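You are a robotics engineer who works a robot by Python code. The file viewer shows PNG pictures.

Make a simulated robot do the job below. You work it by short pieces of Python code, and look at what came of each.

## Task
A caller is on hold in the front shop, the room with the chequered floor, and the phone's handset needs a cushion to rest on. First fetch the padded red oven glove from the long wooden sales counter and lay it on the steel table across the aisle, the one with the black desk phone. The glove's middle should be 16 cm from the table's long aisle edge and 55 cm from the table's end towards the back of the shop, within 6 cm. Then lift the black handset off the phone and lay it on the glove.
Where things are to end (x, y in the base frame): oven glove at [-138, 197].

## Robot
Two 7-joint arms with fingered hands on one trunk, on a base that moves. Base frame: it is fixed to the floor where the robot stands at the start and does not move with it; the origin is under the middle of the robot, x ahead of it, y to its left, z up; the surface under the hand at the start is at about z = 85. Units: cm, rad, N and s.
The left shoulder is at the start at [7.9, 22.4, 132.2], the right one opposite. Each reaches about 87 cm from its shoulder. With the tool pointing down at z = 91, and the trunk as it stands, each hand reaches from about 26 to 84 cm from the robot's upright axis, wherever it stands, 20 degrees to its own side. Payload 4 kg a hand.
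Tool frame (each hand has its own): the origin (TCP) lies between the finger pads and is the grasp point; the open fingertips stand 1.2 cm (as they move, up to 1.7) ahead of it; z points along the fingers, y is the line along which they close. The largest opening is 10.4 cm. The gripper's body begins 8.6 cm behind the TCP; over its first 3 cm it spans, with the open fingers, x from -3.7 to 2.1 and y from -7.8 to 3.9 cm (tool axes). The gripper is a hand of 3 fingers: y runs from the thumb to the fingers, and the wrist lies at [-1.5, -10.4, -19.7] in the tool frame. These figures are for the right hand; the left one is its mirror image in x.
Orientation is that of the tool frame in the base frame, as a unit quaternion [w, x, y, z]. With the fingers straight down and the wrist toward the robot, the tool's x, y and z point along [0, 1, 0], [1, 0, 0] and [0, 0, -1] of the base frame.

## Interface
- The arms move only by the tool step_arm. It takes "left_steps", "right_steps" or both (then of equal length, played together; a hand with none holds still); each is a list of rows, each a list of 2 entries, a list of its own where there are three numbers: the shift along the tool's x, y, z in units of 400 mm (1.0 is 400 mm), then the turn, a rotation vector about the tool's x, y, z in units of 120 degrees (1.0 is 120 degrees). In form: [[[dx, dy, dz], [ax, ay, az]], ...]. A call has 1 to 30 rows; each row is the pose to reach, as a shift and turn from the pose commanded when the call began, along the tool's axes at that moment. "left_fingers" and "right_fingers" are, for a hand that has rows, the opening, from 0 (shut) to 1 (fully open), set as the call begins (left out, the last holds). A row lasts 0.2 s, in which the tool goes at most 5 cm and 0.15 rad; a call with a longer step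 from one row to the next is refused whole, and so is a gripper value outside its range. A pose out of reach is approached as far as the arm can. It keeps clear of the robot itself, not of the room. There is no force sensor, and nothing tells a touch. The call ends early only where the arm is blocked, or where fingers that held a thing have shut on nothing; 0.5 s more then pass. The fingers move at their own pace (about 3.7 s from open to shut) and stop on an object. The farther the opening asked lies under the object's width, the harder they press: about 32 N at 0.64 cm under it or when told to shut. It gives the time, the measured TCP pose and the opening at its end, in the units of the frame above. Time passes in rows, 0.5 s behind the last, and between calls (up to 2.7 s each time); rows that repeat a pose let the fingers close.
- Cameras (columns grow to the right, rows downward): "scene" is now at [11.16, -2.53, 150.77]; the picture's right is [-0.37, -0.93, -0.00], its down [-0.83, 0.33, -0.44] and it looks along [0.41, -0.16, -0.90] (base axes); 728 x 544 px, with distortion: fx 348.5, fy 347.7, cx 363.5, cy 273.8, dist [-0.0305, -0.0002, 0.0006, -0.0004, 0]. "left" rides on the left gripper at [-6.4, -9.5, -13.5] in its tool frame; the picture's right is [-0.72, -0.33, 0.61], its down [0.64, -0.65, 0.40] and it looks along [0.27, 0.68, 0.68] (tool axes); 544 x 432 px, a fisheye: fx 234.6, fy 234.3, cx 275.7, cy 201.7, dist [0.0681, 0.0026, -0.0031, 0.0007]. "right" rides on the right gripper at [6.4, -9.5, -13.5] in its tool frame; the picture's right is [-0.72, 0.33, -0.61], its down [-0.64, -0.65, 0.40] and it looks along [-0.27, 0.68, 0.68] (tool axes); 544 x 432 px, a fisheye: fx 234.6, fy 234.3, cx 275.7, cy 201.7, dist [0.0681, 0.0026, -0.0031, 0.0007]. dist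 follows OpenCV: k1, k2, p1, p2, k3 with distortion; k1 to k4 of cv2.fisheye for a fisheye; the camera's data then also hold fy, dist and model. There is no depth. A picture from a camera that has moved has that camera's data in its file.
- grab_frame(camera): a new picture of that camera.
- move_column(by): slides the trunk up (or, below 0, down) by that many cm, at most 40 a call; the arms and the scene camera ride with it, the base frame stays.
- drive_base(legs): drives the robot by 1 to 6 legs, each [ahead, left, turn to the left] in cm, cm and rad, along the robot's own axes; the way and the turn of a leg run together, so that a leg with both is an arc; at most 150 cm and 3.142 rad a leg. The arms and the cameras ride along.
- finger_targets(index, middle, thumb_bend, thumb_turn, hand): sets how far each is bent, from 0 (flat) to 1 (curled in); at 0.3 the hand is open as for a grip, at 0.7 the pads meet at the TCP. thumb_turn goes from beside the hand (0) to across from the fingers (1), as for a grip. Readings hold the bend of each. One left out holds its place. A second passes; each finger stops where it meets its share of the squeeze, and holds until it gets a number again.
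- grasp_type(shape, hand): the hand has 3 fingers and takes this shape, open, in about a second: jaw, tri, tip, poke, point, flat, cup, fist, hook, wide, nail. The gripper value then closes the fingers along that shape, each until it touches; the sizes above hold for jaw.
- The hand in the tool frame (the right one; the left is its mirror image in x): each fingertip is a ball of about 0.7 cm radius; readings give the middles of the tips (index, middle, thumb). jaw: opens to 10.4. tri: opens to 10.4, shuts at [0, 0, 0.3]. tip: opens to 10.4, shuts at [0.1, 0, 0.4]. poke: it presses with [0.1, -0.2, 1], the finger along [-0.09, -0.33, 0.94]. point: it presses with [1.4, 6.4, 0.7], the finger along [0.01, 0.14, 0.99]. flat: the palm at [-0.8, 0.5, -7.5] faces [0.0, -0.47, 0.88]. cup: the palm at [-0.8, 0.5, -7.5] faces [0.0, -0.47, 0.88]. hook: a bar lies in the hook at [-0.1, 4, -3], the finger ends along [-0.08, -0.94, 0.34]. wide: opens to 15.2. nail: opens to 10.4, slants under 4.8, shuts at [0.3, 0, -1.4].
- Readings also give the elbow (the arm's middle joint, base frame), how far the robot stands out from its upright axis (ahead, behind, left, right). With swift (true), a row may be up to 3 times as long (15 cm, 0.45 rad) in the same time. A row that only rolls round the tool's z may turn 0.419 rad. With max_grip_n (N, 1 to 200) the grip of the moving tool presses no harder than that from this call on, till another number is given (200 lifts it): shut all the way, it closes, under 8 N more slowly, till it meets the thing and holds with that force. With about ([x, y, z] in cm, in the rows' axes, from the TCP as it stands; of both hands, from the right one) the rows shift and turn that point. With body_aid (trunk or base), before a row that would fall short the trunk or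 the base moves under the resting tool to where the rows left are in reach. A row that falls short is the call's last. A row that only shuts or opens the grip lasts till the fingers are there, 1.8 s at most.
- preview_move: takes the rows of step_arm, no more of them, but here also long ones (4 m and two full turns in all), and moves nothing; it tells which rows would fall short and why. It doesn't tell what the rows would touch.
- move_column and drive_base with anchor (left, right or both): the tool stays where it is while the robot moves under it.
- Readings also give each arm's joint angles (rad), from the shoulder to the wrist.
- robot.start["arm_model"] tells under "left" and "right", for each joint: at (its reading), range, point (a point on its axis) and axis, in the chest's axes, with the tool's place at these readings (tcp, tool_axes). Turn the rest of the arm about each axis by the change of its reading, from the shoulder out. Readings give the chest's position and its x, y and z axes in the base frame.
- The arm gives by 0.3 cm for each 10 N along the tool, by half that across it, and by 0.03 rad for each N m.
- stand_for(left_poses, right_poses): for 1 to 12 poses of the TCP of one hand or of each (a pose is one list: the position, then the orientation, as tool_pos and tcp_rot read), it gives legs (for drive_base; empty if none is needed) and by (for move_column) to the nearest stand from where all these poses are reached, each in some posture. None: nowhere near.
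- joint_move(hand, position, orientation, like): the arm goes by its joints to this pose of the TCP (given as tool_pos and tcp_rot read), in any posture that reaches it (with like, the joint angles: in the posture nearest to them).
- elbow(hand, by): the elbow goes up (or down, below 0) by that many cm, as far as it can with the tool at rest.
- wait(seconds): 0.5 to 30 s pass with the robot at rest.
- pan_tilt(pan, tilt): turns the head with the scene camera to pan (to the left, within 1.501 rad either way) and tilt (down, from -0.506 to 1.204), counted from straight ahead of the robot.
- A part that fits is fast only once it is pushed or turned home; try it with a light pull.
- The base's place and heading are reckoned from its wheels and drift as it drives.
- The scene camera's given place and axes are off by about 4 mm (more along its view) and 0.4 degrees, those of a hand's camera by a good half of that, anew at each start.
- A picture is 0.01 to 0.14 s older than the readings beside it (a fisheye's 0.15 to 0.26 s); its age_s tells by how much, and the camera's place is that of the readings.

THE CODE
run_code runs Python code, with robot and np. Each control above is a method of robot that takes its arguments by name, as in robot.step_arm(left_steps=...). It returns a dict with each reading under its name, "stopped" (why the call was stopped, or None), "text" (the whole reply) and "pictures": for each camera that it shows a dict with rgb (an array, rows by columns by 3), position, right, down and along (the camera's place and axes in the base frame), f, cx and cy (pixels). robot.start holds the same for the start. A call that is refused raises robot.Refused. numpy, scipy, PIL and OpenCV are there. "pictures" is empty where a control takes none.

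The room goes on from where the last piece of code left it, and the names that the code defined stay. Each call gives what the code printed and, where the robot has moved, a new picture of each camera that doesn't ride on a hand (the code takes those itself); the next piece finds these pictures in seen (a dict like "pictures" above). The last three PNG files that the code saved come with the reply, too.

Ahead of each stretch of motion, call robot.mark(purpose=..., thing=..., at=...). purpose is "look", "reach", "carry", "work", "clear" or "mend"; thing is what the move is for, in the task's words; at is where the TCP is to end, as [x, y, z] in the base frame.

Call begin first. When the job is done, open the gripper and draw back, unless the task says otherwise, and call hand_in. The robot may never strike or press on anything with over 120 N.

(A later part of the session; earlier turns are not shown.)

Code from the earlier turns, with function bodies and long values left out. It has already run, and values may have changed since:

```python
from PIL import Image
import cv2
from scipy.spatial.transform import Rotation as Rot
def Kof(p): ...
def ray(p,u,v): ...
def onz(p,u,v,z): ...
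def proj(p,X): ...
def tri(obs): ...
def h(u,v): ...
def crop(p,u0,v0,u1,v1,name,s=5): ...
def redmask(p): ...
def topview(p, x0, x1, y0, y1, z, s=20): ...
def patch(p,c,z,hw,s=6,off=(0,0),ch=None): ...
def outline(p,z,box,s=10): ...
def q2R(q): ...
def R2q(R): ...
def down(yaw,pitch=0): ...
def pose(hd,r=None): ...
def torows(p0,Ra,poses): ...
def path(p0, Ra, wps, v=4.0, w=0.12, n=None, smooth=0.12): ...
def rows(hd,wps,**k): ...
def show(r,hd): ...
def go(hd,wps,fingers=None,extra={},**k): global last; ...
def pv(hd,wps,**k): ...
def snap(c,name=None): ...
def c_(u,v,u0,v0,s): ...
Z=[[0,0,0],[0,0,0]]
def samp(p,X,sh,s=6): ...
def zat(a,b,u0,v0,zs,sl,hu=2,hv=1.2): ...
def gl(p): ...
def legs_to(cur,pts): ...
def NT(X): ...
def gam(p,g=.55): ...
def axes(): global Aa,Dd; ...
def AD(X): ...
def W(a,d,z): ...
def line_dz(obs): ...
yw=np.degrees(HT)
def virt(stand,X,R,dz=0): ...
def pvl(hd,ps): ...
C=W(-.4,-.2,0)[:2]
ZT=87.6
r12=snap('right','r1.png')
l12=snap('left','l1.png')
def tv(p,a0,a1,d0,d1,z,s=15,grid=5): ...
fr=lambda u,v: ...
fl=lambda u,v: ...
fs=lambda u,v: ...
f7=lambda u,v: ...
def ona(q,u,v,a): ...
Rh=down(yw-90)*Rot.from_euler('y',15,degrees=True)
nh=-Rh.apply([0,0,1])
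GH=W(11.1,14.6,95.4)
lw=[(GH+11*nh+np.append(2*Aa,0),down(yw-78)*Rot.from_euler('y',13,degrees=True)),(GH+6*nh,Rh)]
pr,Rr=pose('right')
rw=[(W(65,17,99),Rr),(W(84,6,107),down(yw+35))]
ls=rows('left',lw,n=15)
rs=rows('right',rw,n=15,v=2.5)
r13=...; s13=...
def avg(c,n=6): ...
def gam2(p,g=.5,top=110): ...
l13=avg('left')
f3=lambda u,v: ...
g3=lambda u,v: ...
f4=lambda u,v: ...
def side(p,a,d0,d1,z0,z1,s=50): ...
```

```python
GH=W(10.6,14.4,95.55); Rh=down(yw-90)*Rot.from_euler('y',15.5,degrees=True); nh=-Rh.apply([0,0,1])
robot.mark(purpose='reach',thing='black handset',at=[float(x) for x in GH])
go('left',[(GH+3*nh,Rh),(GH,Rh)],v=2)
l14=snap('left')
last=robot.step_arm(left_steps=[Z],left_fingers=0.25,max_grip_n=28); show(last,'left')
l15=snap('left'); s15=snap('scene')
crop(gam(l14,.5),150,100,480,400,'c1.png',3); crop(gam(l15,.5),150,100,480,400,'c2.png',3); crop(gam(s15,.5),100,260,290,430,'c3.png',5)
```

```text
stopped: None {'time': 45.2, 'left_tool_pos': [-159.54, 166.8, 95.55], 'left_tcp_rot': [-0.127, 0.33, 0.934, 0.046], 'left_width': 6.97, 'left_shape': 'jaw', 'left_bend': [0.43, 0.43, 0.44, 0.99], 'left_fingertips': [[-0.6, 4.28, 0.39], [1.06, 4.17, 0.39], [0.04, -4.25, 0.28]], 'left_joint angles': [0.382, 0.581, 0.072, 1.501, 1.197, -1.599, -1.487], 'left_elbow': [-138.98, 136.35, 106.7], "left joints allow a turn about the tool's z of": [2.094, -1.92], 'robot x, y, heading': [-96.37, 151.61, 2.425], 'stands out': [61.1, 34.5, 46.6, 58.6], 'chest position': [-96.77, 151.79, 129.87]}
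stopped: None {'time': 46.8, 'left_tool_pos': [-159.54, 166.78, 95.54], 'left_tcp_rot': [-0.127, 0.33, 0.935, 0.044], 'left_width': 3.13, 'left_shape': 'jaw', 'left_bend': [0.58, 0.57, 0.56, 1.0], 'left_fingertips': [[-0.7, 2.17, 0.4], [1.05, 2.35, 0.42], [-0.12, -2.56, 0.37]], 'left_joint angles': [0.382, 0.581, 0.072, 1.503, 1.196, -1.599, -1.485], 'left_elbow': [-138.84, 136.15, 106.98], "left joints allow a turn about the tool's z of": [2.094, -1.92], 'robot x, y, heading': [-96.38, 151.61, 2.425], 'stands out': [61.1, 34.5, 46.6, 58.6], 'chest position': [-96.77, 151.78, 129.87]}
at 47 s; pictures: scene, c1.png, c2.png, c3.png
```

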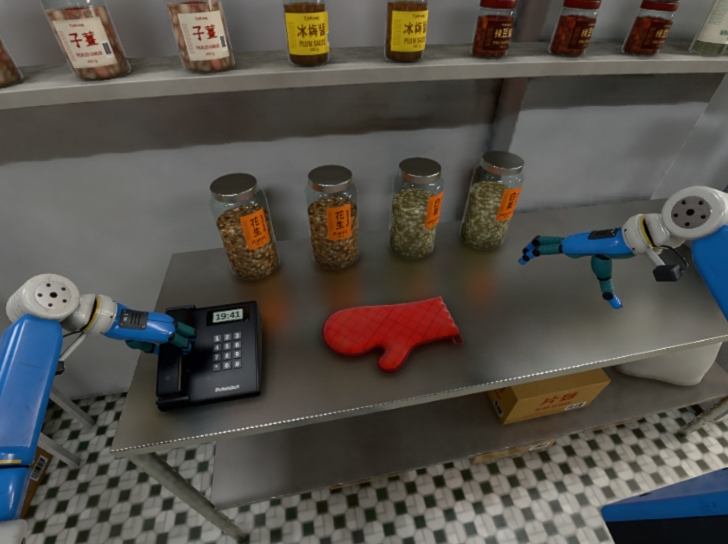

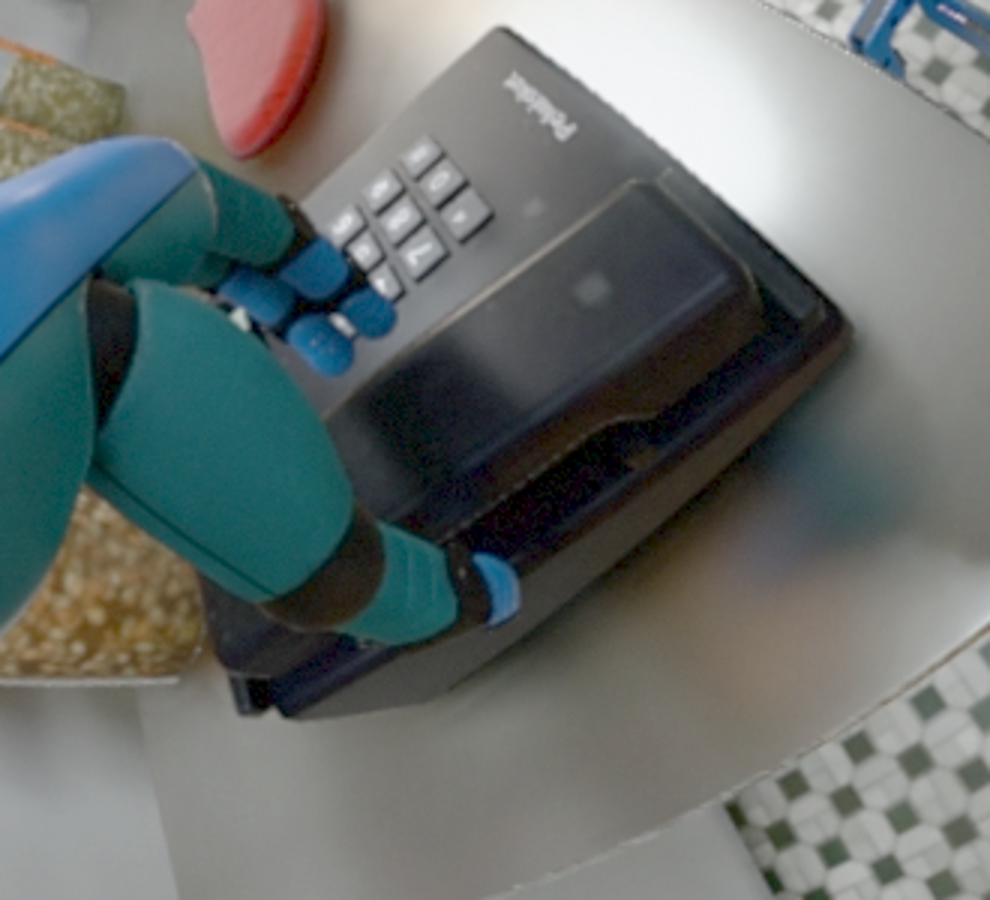

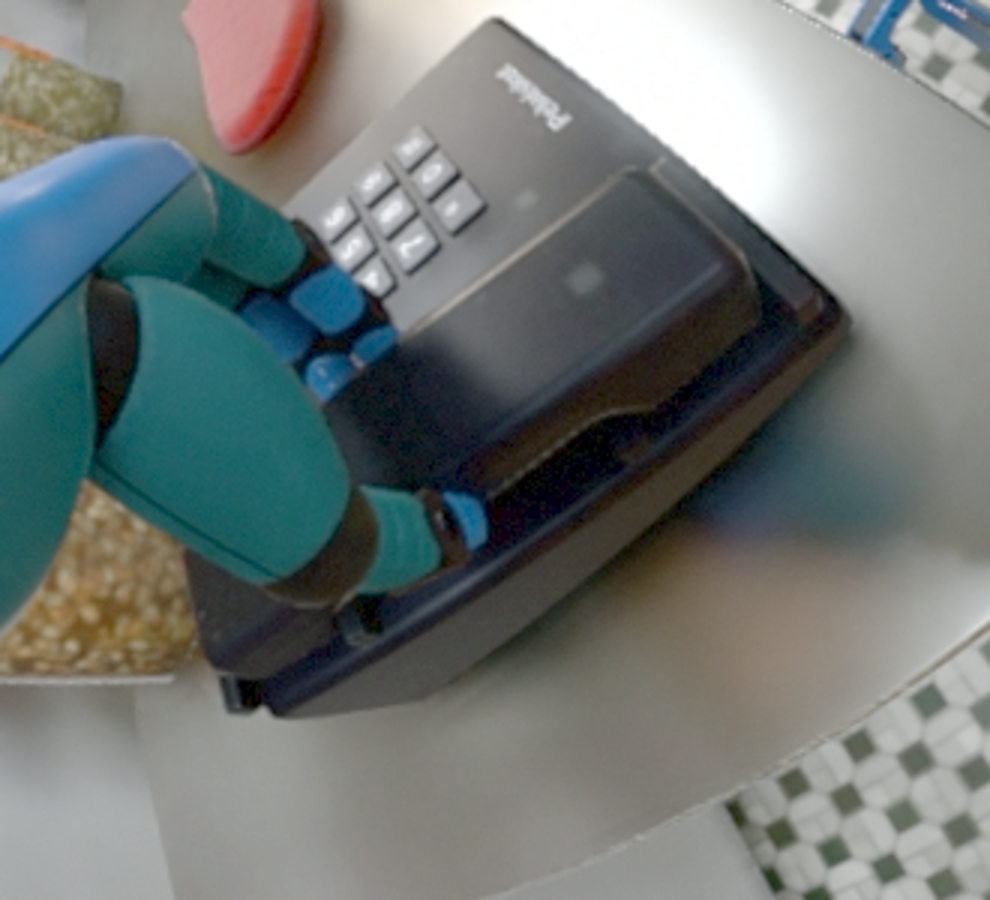

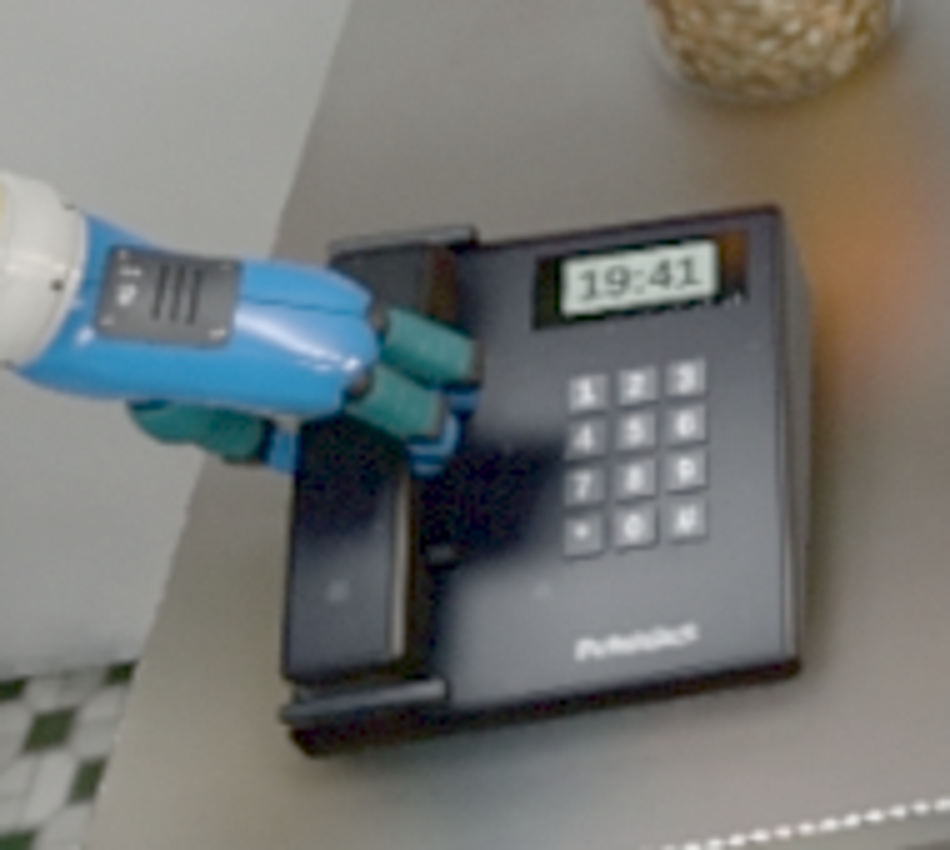

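```python
robot.mark(purpose='carry',thing='black handset',at=[float(x) for x in W(54.5,17.2,93.2)])
last=robot.step_arm(left_steps=[[[0,0,-d/40],[0,0,0]] for d in(.4,1.2,2.5,4.2,6)],left_fingers=0.15); show(last,'left')
l16=snap('left'); s16=snap('scene')
crop(gam(l16,.5),150,100,480,400,'c2.png',3); crop(gam(s16,.5),100,260,290,430,'c3.png',5)
def zat2(p,q,a0,d0,zs,hw=2.2):
    aa,dd=np.meshgrid(np.arange(-hw,hw,1/6)+a0,np.arange(-hw,hw,1/6)+d0,indexing='ij'); sc=[]
    for z in zs:
        X=np.hstack([C+np.outer(aa.ravel(),Aa)+np.outer(dd.ravel(),Dd),np.full((aa.size,1),z)])
        sc.append((samp(p,X,aa.shape)*samp(q,X,aa.shape)).sum())
    return round(float(zs[np.argmax(sc)]),1),round(float(max(sc)),2)
for a0 in (47,51,55,59,62): print(a0,[zat2(p,q,a0,17.2,np.arange(88.8,92,.1)) for p,q in((l12,r12),(l12,r13),(s13,r13))])
```

```text
stopped: None {'time': 48.1, 'left_tool_pos': [-158.39, 165.64, 101.42], 'left_tcp_rot': [-0.129, 0.33, 0.934, 0.046], 'left_width': 3.04, 'left_shape': 'jaw', 'left_bend': [0.58, 0.57, 0.56, 1.0], 'left_fingertips': [[-0.7, 2.17, 0.4], [1.05, 2.35, 0.42], [-0.03, -2.46, 0.34]], 'left_joint angles': [0.391, 0.616, 0.129, 1.646, 1.241, -1.709, -1.36], 'left_elbow': [-139.64, 135.69, 107.7], "left joints allow a turn about the tool's z of": [2.269, -2.269], 'robot x, y, heading': [-96.38, 151.61, 2.425], 'stands out': [61.1, 34.5, 47.3, 58.6], 'chest position': [-96.85, 151.72, 129.92]}
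47 [(90.7, 0.85), (90.6, 0.76), (90.7, 0.56)]
51 [(90.8, 0.95), (90.8, 0.79), (90.8, 0.52)]
55 [(90.9, 0.96), (90.8, 0.82), (90.8, 0.53)]
59 [(90.9, 0.94), (90.8, 0.84), (90.7, 0.55)]
62 [(90.8, 0.47), (90.8, 0.79), (90.9, 0.54)]
at 48 s; pictures: scene, c2.png, c3.png
```

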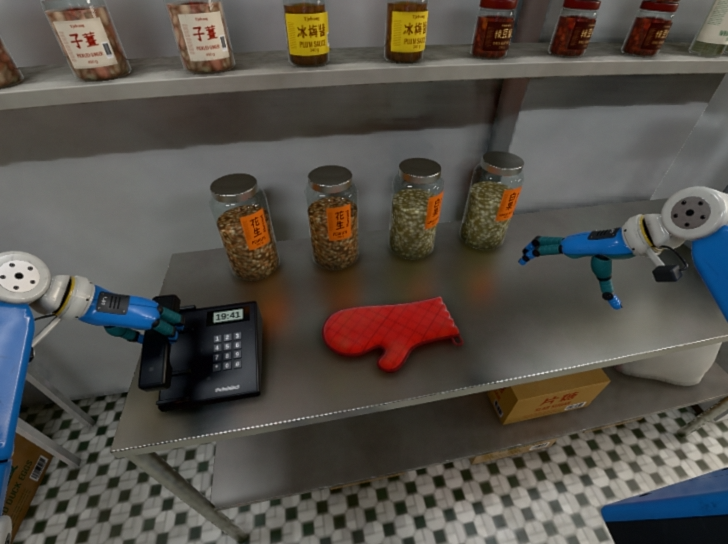

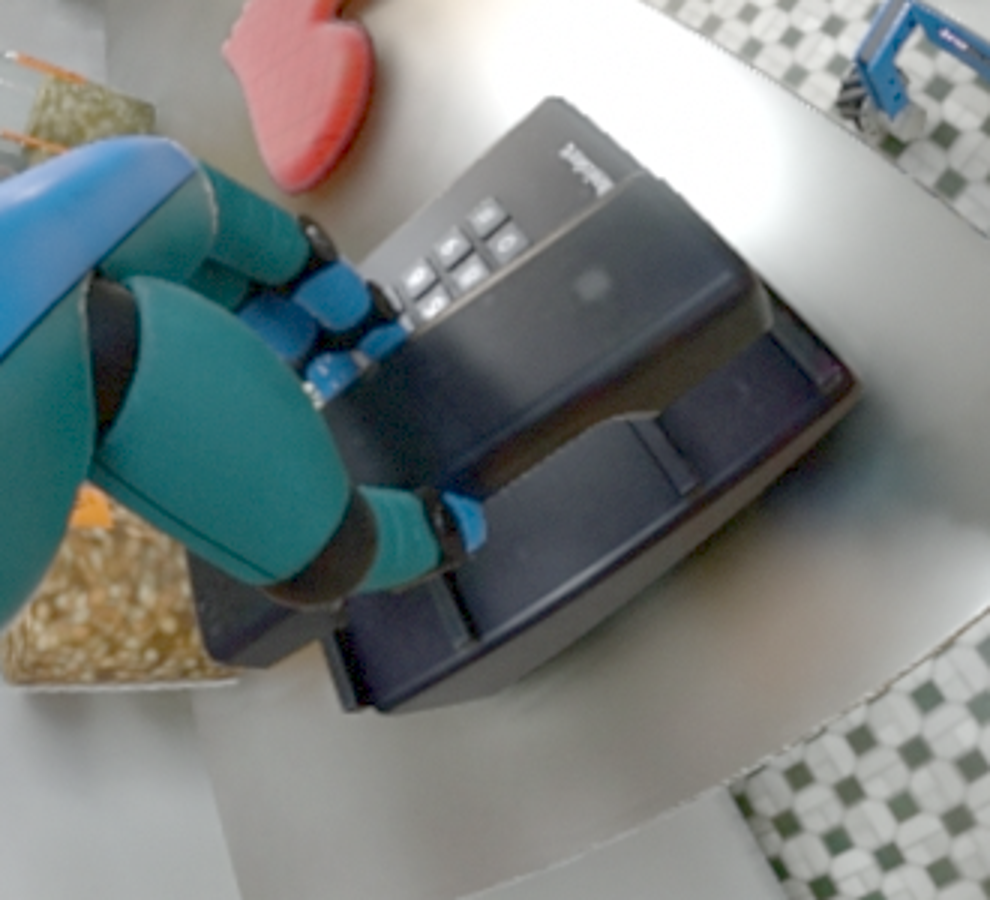

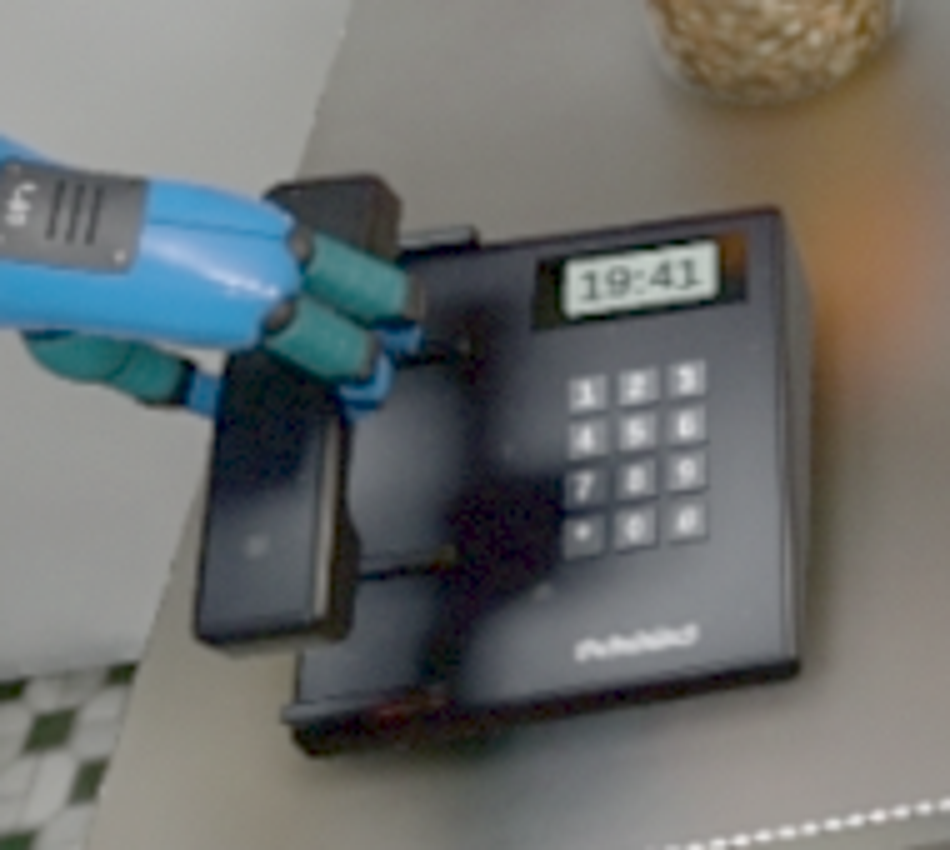

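```python
robot.mark(purpose='carry',thing='black handset',at=[float(x) for x in W(54.7,17,93.4)])
wp=[(W(22,13.5,105),down(yw-68)*Rot.from_euler('y',9,degrees=True)),(W(50,16.5,102),down(yw-8)),(W(54.7,17,96.5),down(yw))]
t=robot.preview_move(left_steps=rows('left',wp+[(W(54.7,17,93.2),down(yw))],v=3,w=.1))['text']; print(t)
if 'short' not in t:
    go('left',wp,v=3,w=.1)
    r17=snap('right'); s17=snap('scene'); l17=snap('left')
    Image.fromarray(gam(l17,.6)['rgb']).resize((1088,864),Image.LANCZOS).save('l1.png'); crop(gam(r17,.6),110,20,300,200,'c1.png',5)
```

```text
every row is in reach
left fingertips at the last pose, as now bent (base frame): [[-135.1, 204.8, 92.8], [-136.3, 203.6, 92.8], [-131.8, 201.3, 92.9]]
stopped: None {'time': 52.6, 'left_tool_pos': [-133.66, 202.94, 96.35], 'left_tcp_rot': [0.003, -0.433, 0.901, -0.001], 'left_width': 3.0, 'left_shape': 'jaw', 'left_bend': [0.58, 0.58, 0.56, 1.0], 'left_fingertips': [[-0.7, 2.17, 0.4], [1.01, 2.29, 0.35], [-0.22, -2.58, 0.27]], 'left_joint angles': [1.007, -0.019, -0.888, 1.157, 0.209, -1.442, 1.143], 'left_elbow': [-132.59, 163.14, 113.77], "left joints allow a turn about the tool's z of": [1.745, -0.524], 'robot x, y, heading': [-96.38, 151.61, 2.425], 'stands out': [67.8, 34.5, 30.7, 58.8], 'chest position': [-96.71, 152.03, 129.96]}
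at 53 s; pictures: scene, l1.png, c1.png
```

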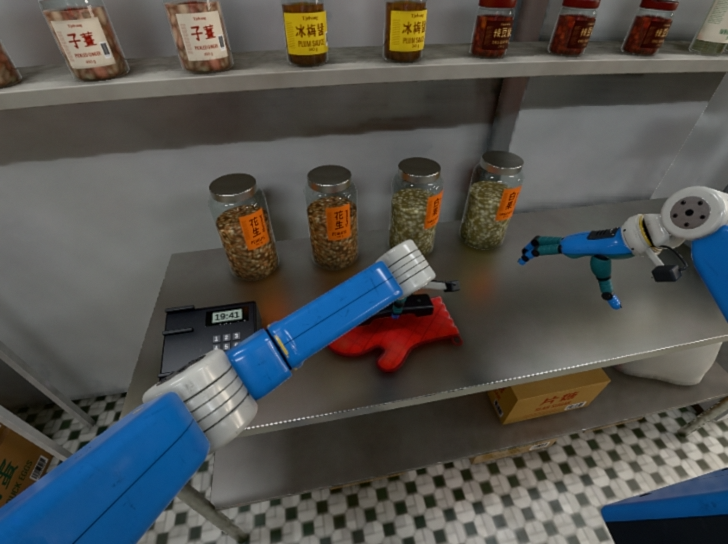

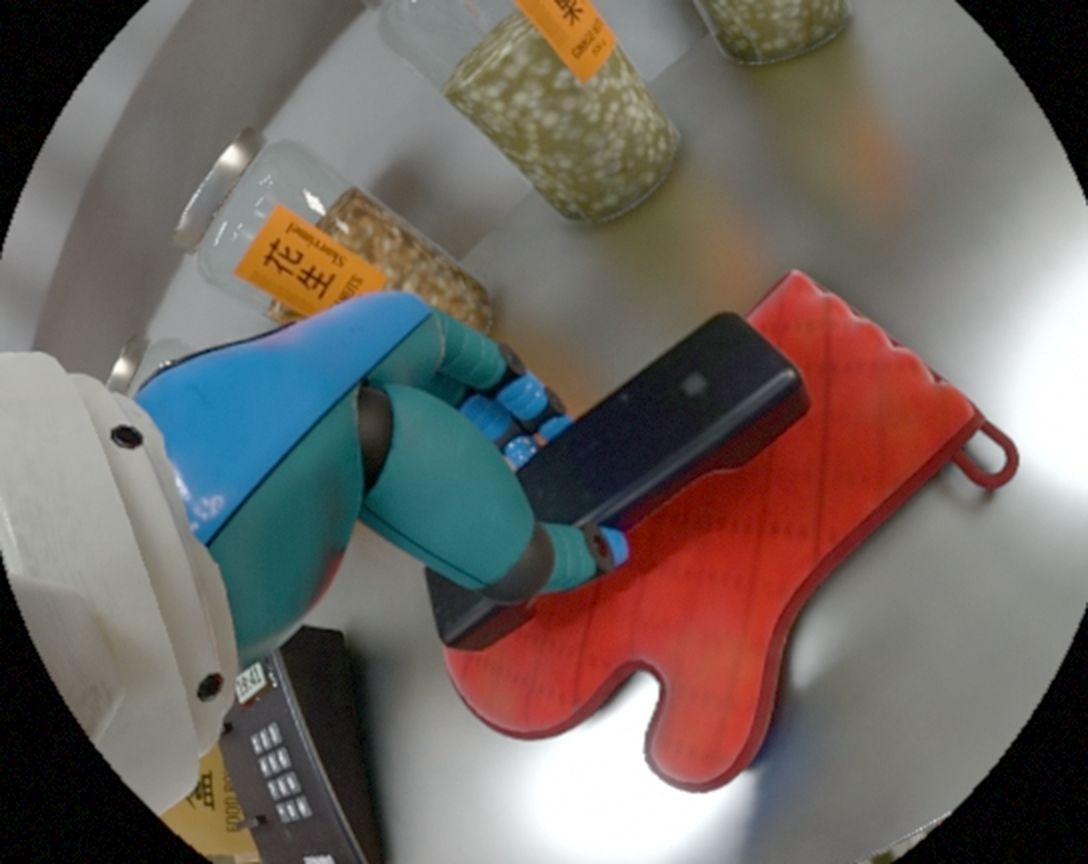

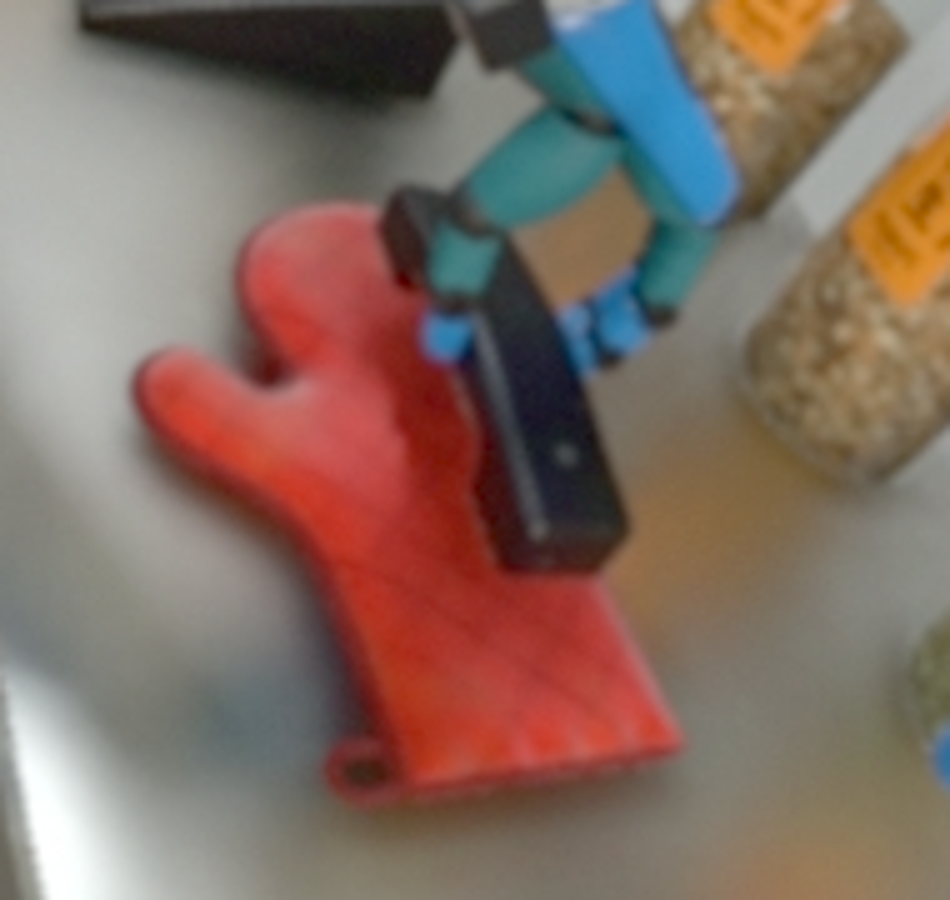

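```python
fr=lambda u,v:(r17,*c_(u,v,110,20,5)); fl=lambda u,v:(l17,*h(u,v))
for n,o in [('spot',[fr(567,455),fl(694,384)]),('near bottom corner',[fr(505,568),fl(808,408)]),('near top corner',[fr(540,535),fl(793,372)]),('far top corner',[fr(628,525),fl(730,312)]),('cuff far',[fr(682,743),fl(796,270)])]:
    X,e=tri(o); print(n,AD(X),e)
go('left',[(W(54.7,17.1,93.35),down(yw))],v=.8)
r18=snap('right'); l18=snap('left')
Image.fromarray(gam(l18,.6)['rgb']).resize((1088,864),Image.LANCZOS).save('l1.png'); crop(gam(r18,.6),110,20,300,200,'c1.png',5)
```

```text
spot [61.08 16.99 96.7 ] [0.03, 0.03]
near bottom corner [63.69 15.01 93.94] [0.11, 0.11]
near top corner [63.84 15.37 95.88] [0.03, 0.03]
far top corner [63.73 18.53 96.46] [0.03, 0.03]
cuff far [68.85 22.7  90.3 ] [0.0, 0.0]
stopped: None {'time': 54.0, 'left_tool_pos': [-134.08, 202.89, 93.59], 'left_tcp_rot': [-0.002, -0.432, 0.902, -0.003], 'left_width': 3.0, 'left_shape': 'jaw', 'left_bend': [0.58, 0.58, 0.56, 1.0], 'left_fingertips': [[-0.7, 2.17, 0.4], [1.01, 2.29, 0.35], [-0.22, -2.58, 0.27]], 'left_joint angles': [1.019, -0.005, -0.972, 1.098, 0.248, -1.368, 1.194], 'left_elbow': [-132.59, 163.41, 113.88], "left joints allow a turn about the tool's z of": [1.745, -0.524], 'robot x, y, heading': [-96.38, 151.61, 2.425], 'stands out': [68.0, 34.5, 30.7, 58.8], 'chest position': [-96.65, 151.98, 129.9]}
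at 54 s; pictures: scene, l1.png, c1.png
```

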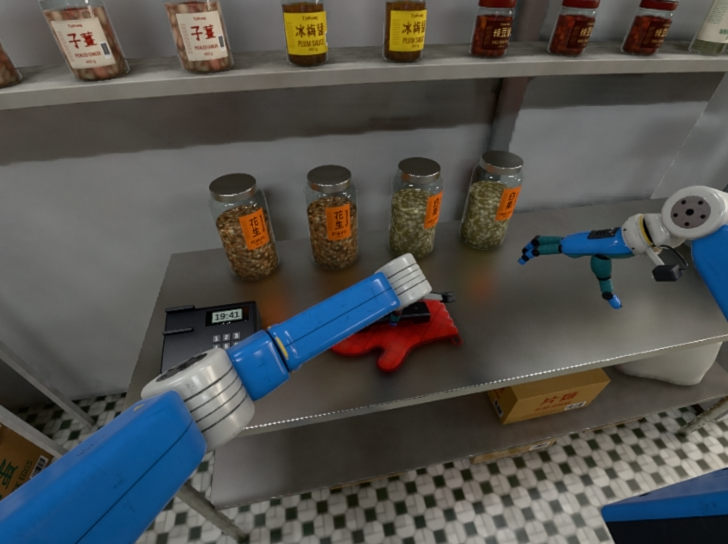

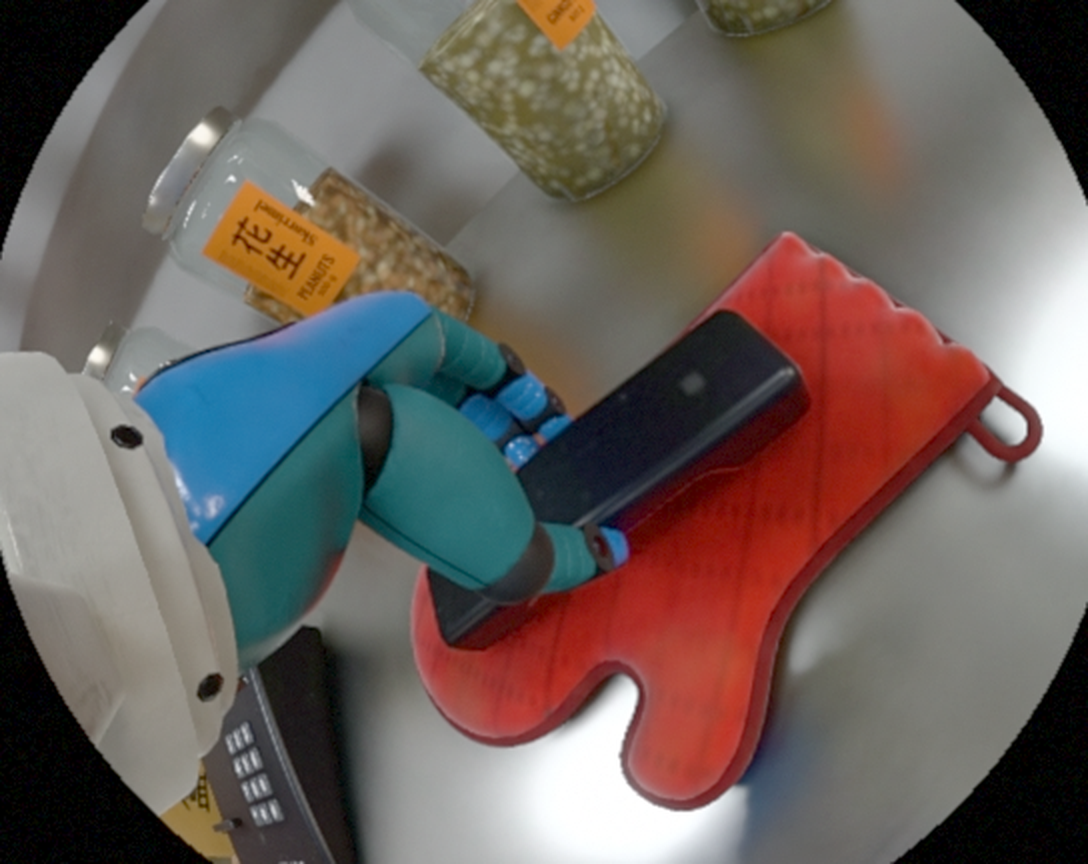

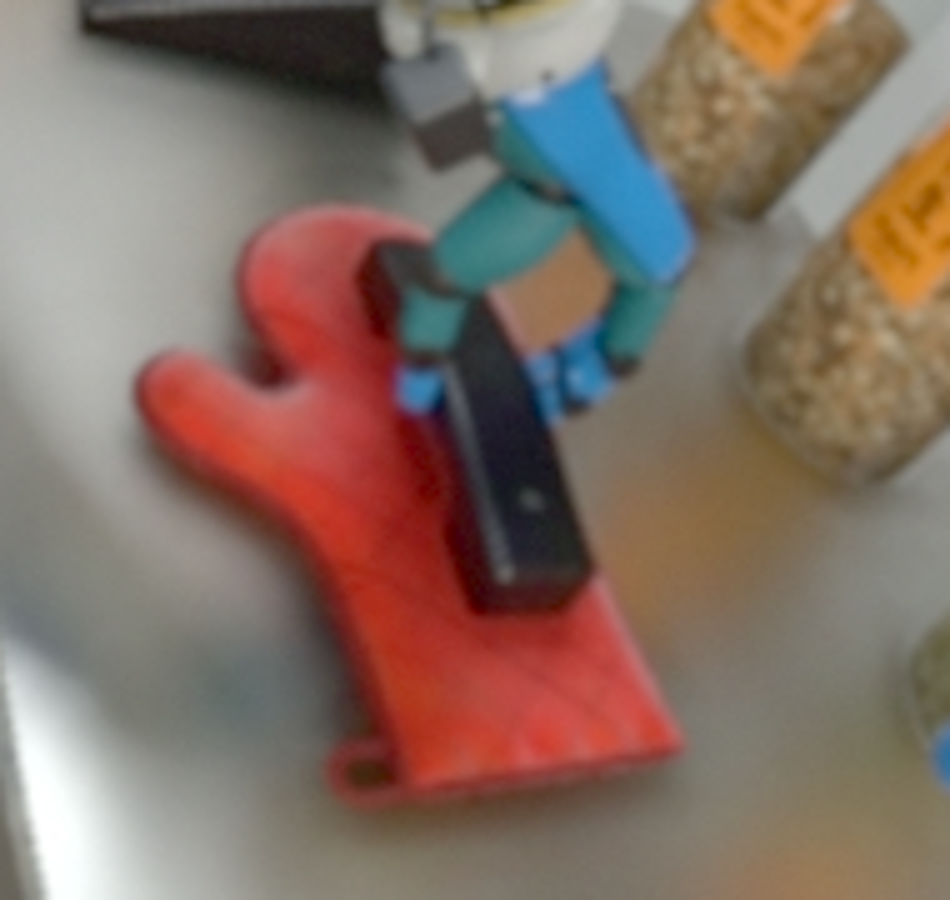

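```python
E_=W(33,2,109)
robot.mark(purpose='clear',thing='black handset',at=[float(x) for x in E_])
last=robot.step_arm(left_steps=[Z],left_fingers=0.8); show(last,'left')
l19=snap('left'); Image.fromarray(gam(l19,.6)['rgb']).resize((1088,864),Image.LANCZOS).save('l1.png')
wp=[(W(54.5,17,102),down(yw)),(E_,down(yw-20))]
t=robot.preview_move(left_steps=rows('left',wp,v=3.5))['text']; print(t)
if last['left_width']>7 and 'short' not in t:
    go('left',wp,v=3.5)
r20=snap('right'); l20=snap('left'); s20=snap('scene')
Image.fromarray(np.vstack([tv(gam(q,.7),-5,80,-4,30,ZT+1.4,s=13) for q in(s20,l20)])).save('t.png'); crop(gam(r20,.6),110,20,300,200,'c1.png',5)
```

```text
stopped: None {'time': 55.2, 'left_tool_pos': [-134.08, 202.85, 93.25], 'left_tcp_rot': [-0.002, -0.431, 0.902, -0.004], 'left_width': 8.45, 'left_shape': 'jaw', 'left_bend': [0.38, 0.38, 0.38, 0.98], 'left_fingertips': [[-0.67, 4.89, 0.37], [1.12, 4.9, 0.41], [0.01, -5.0, 0.24]], 'left_joint angles': [1.018, -0.005, -0.972, 1.096, 0.248, -1.368, 1.194], 'left_elbow': [-132.73, 163.17, 113.75], "left joints allow a turn about the tool's z of": [1.745, -0.524], 'robot x, y, heading': [-96.38, 151.61, 2.425], 'stands out': [69.3, 34.5, 30.7, 58.8], 'chest position': [-96.68, 152.0, 129.9]}
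every row is in reach
left fingertips at the last pose, as now bent (base frame): [[-137.8, 180.9, 108.7], [-139.2, 180.0, 108.7], [-133.2, 172.1, 108.8]]
stopped: None {'time': 58.1, 'left_tool_pos': [-135.72, 176.36, 109.3], 'left_tcp_rot': [0.002, -0.266, 0.964, 0.004], 'left_width': 8.41, 'left_shape': 'jaw', 'left_bend': [0.38, 0.38, 0.38, 0.98], 'left_fingertips': [[-0.67, 4.89, 0.37], [1.12, 4.9, 0.41], [0.01, -5.0, 0.24]], 'left_joint angles': [0.75, 0.766, -0.677, 2.374, 0.707, -1.71, 0.972], 'left_elbow': [-145.78, 141.15, 115.19], "left joints allow a turn about the tool's z of": [4.189, -1.571], 'robot x, y, heading': [-96.37, 151.61, 2.425], 'stands out': [61.1, 34.5, 47.9, 58.7], 'chest position': [-96.62, 151.74, 129.99]}
at 58 s; pictures: scene, l1.png, t.png, c1.png
```

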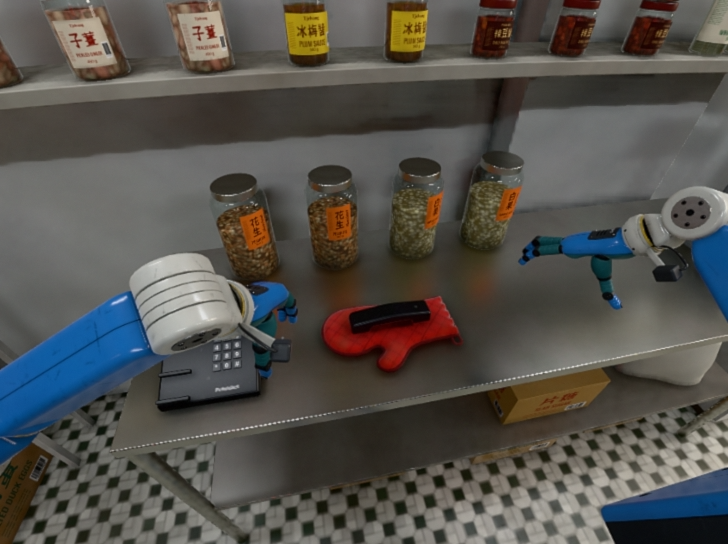

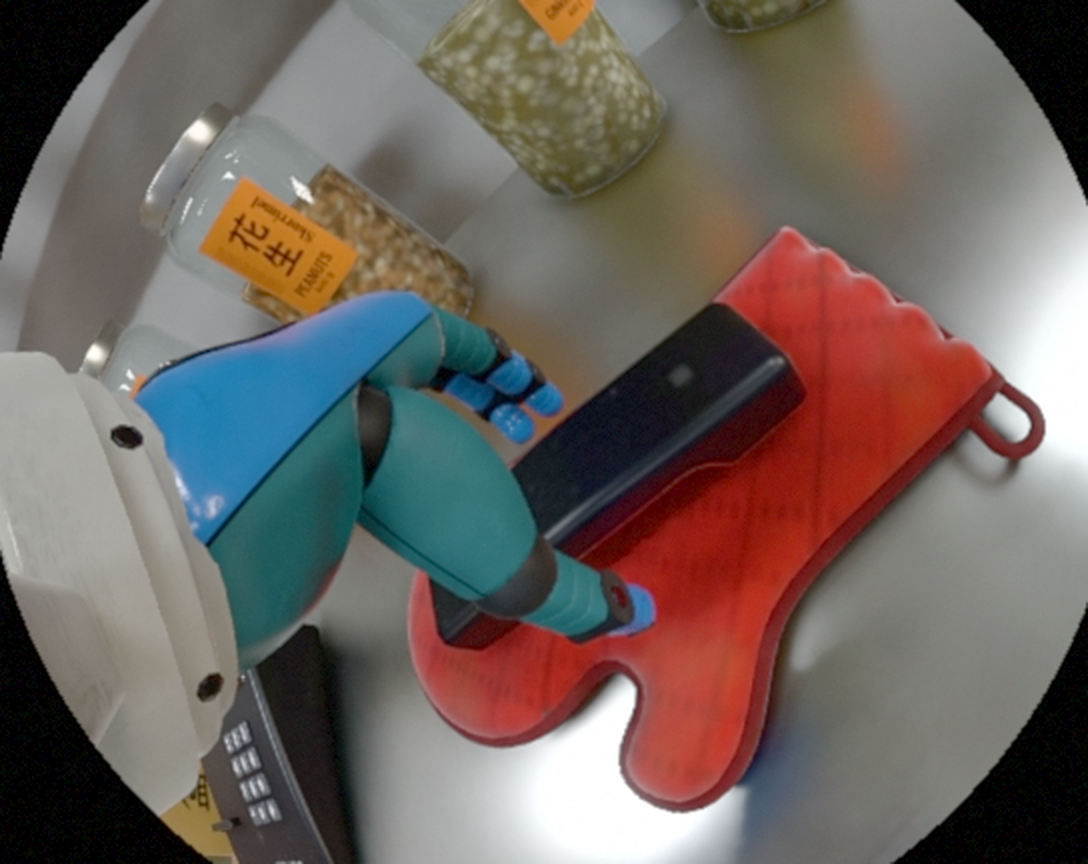

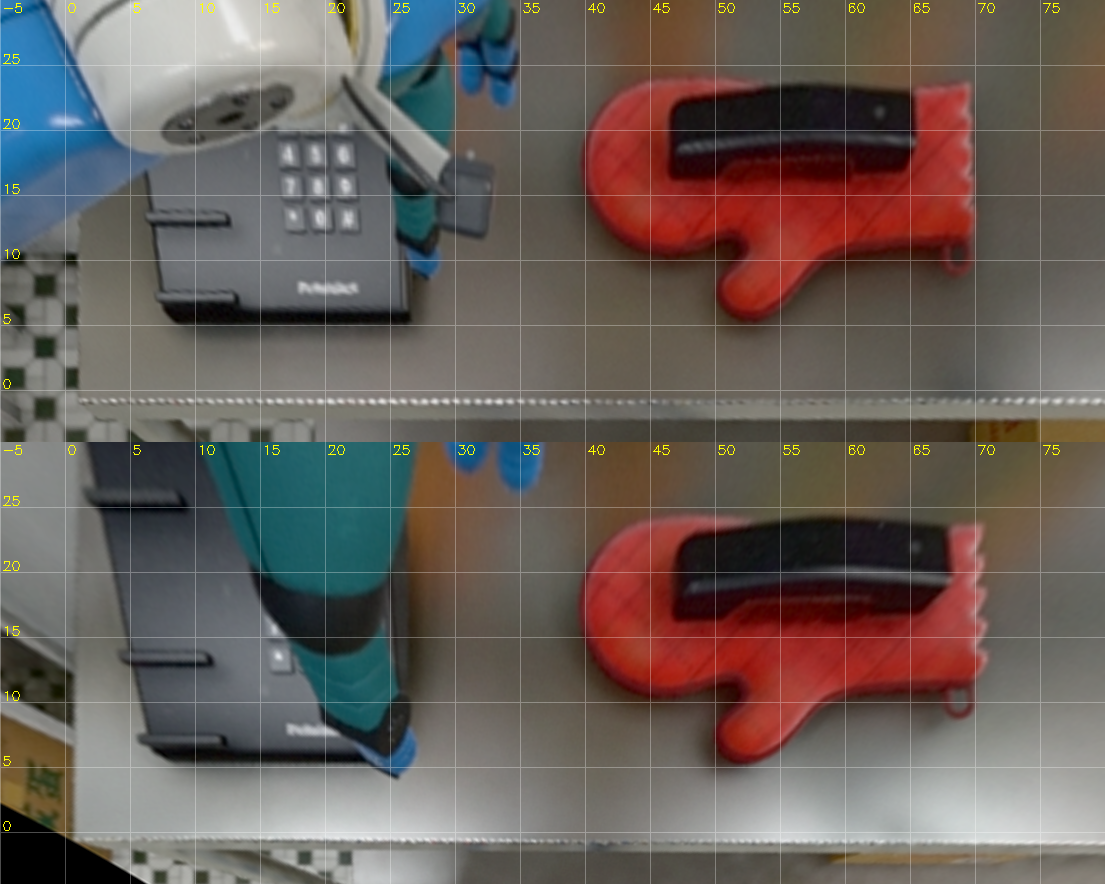

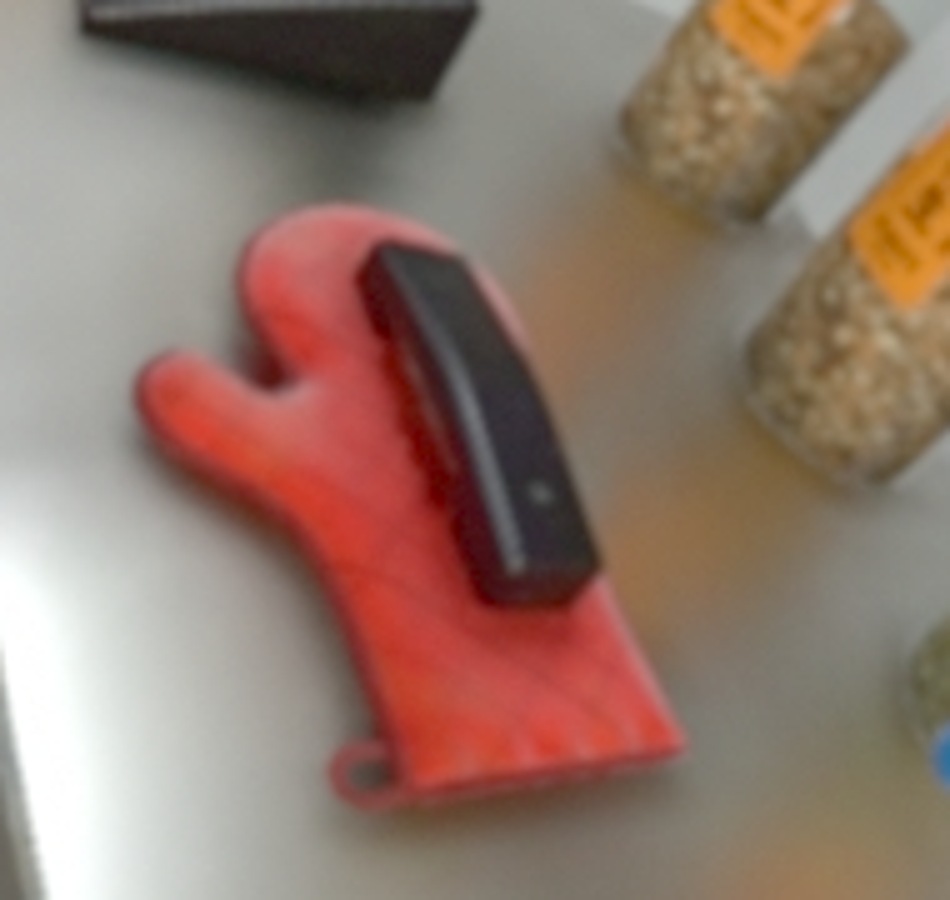

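Request:
hand_in()

```text
Handed in.
```

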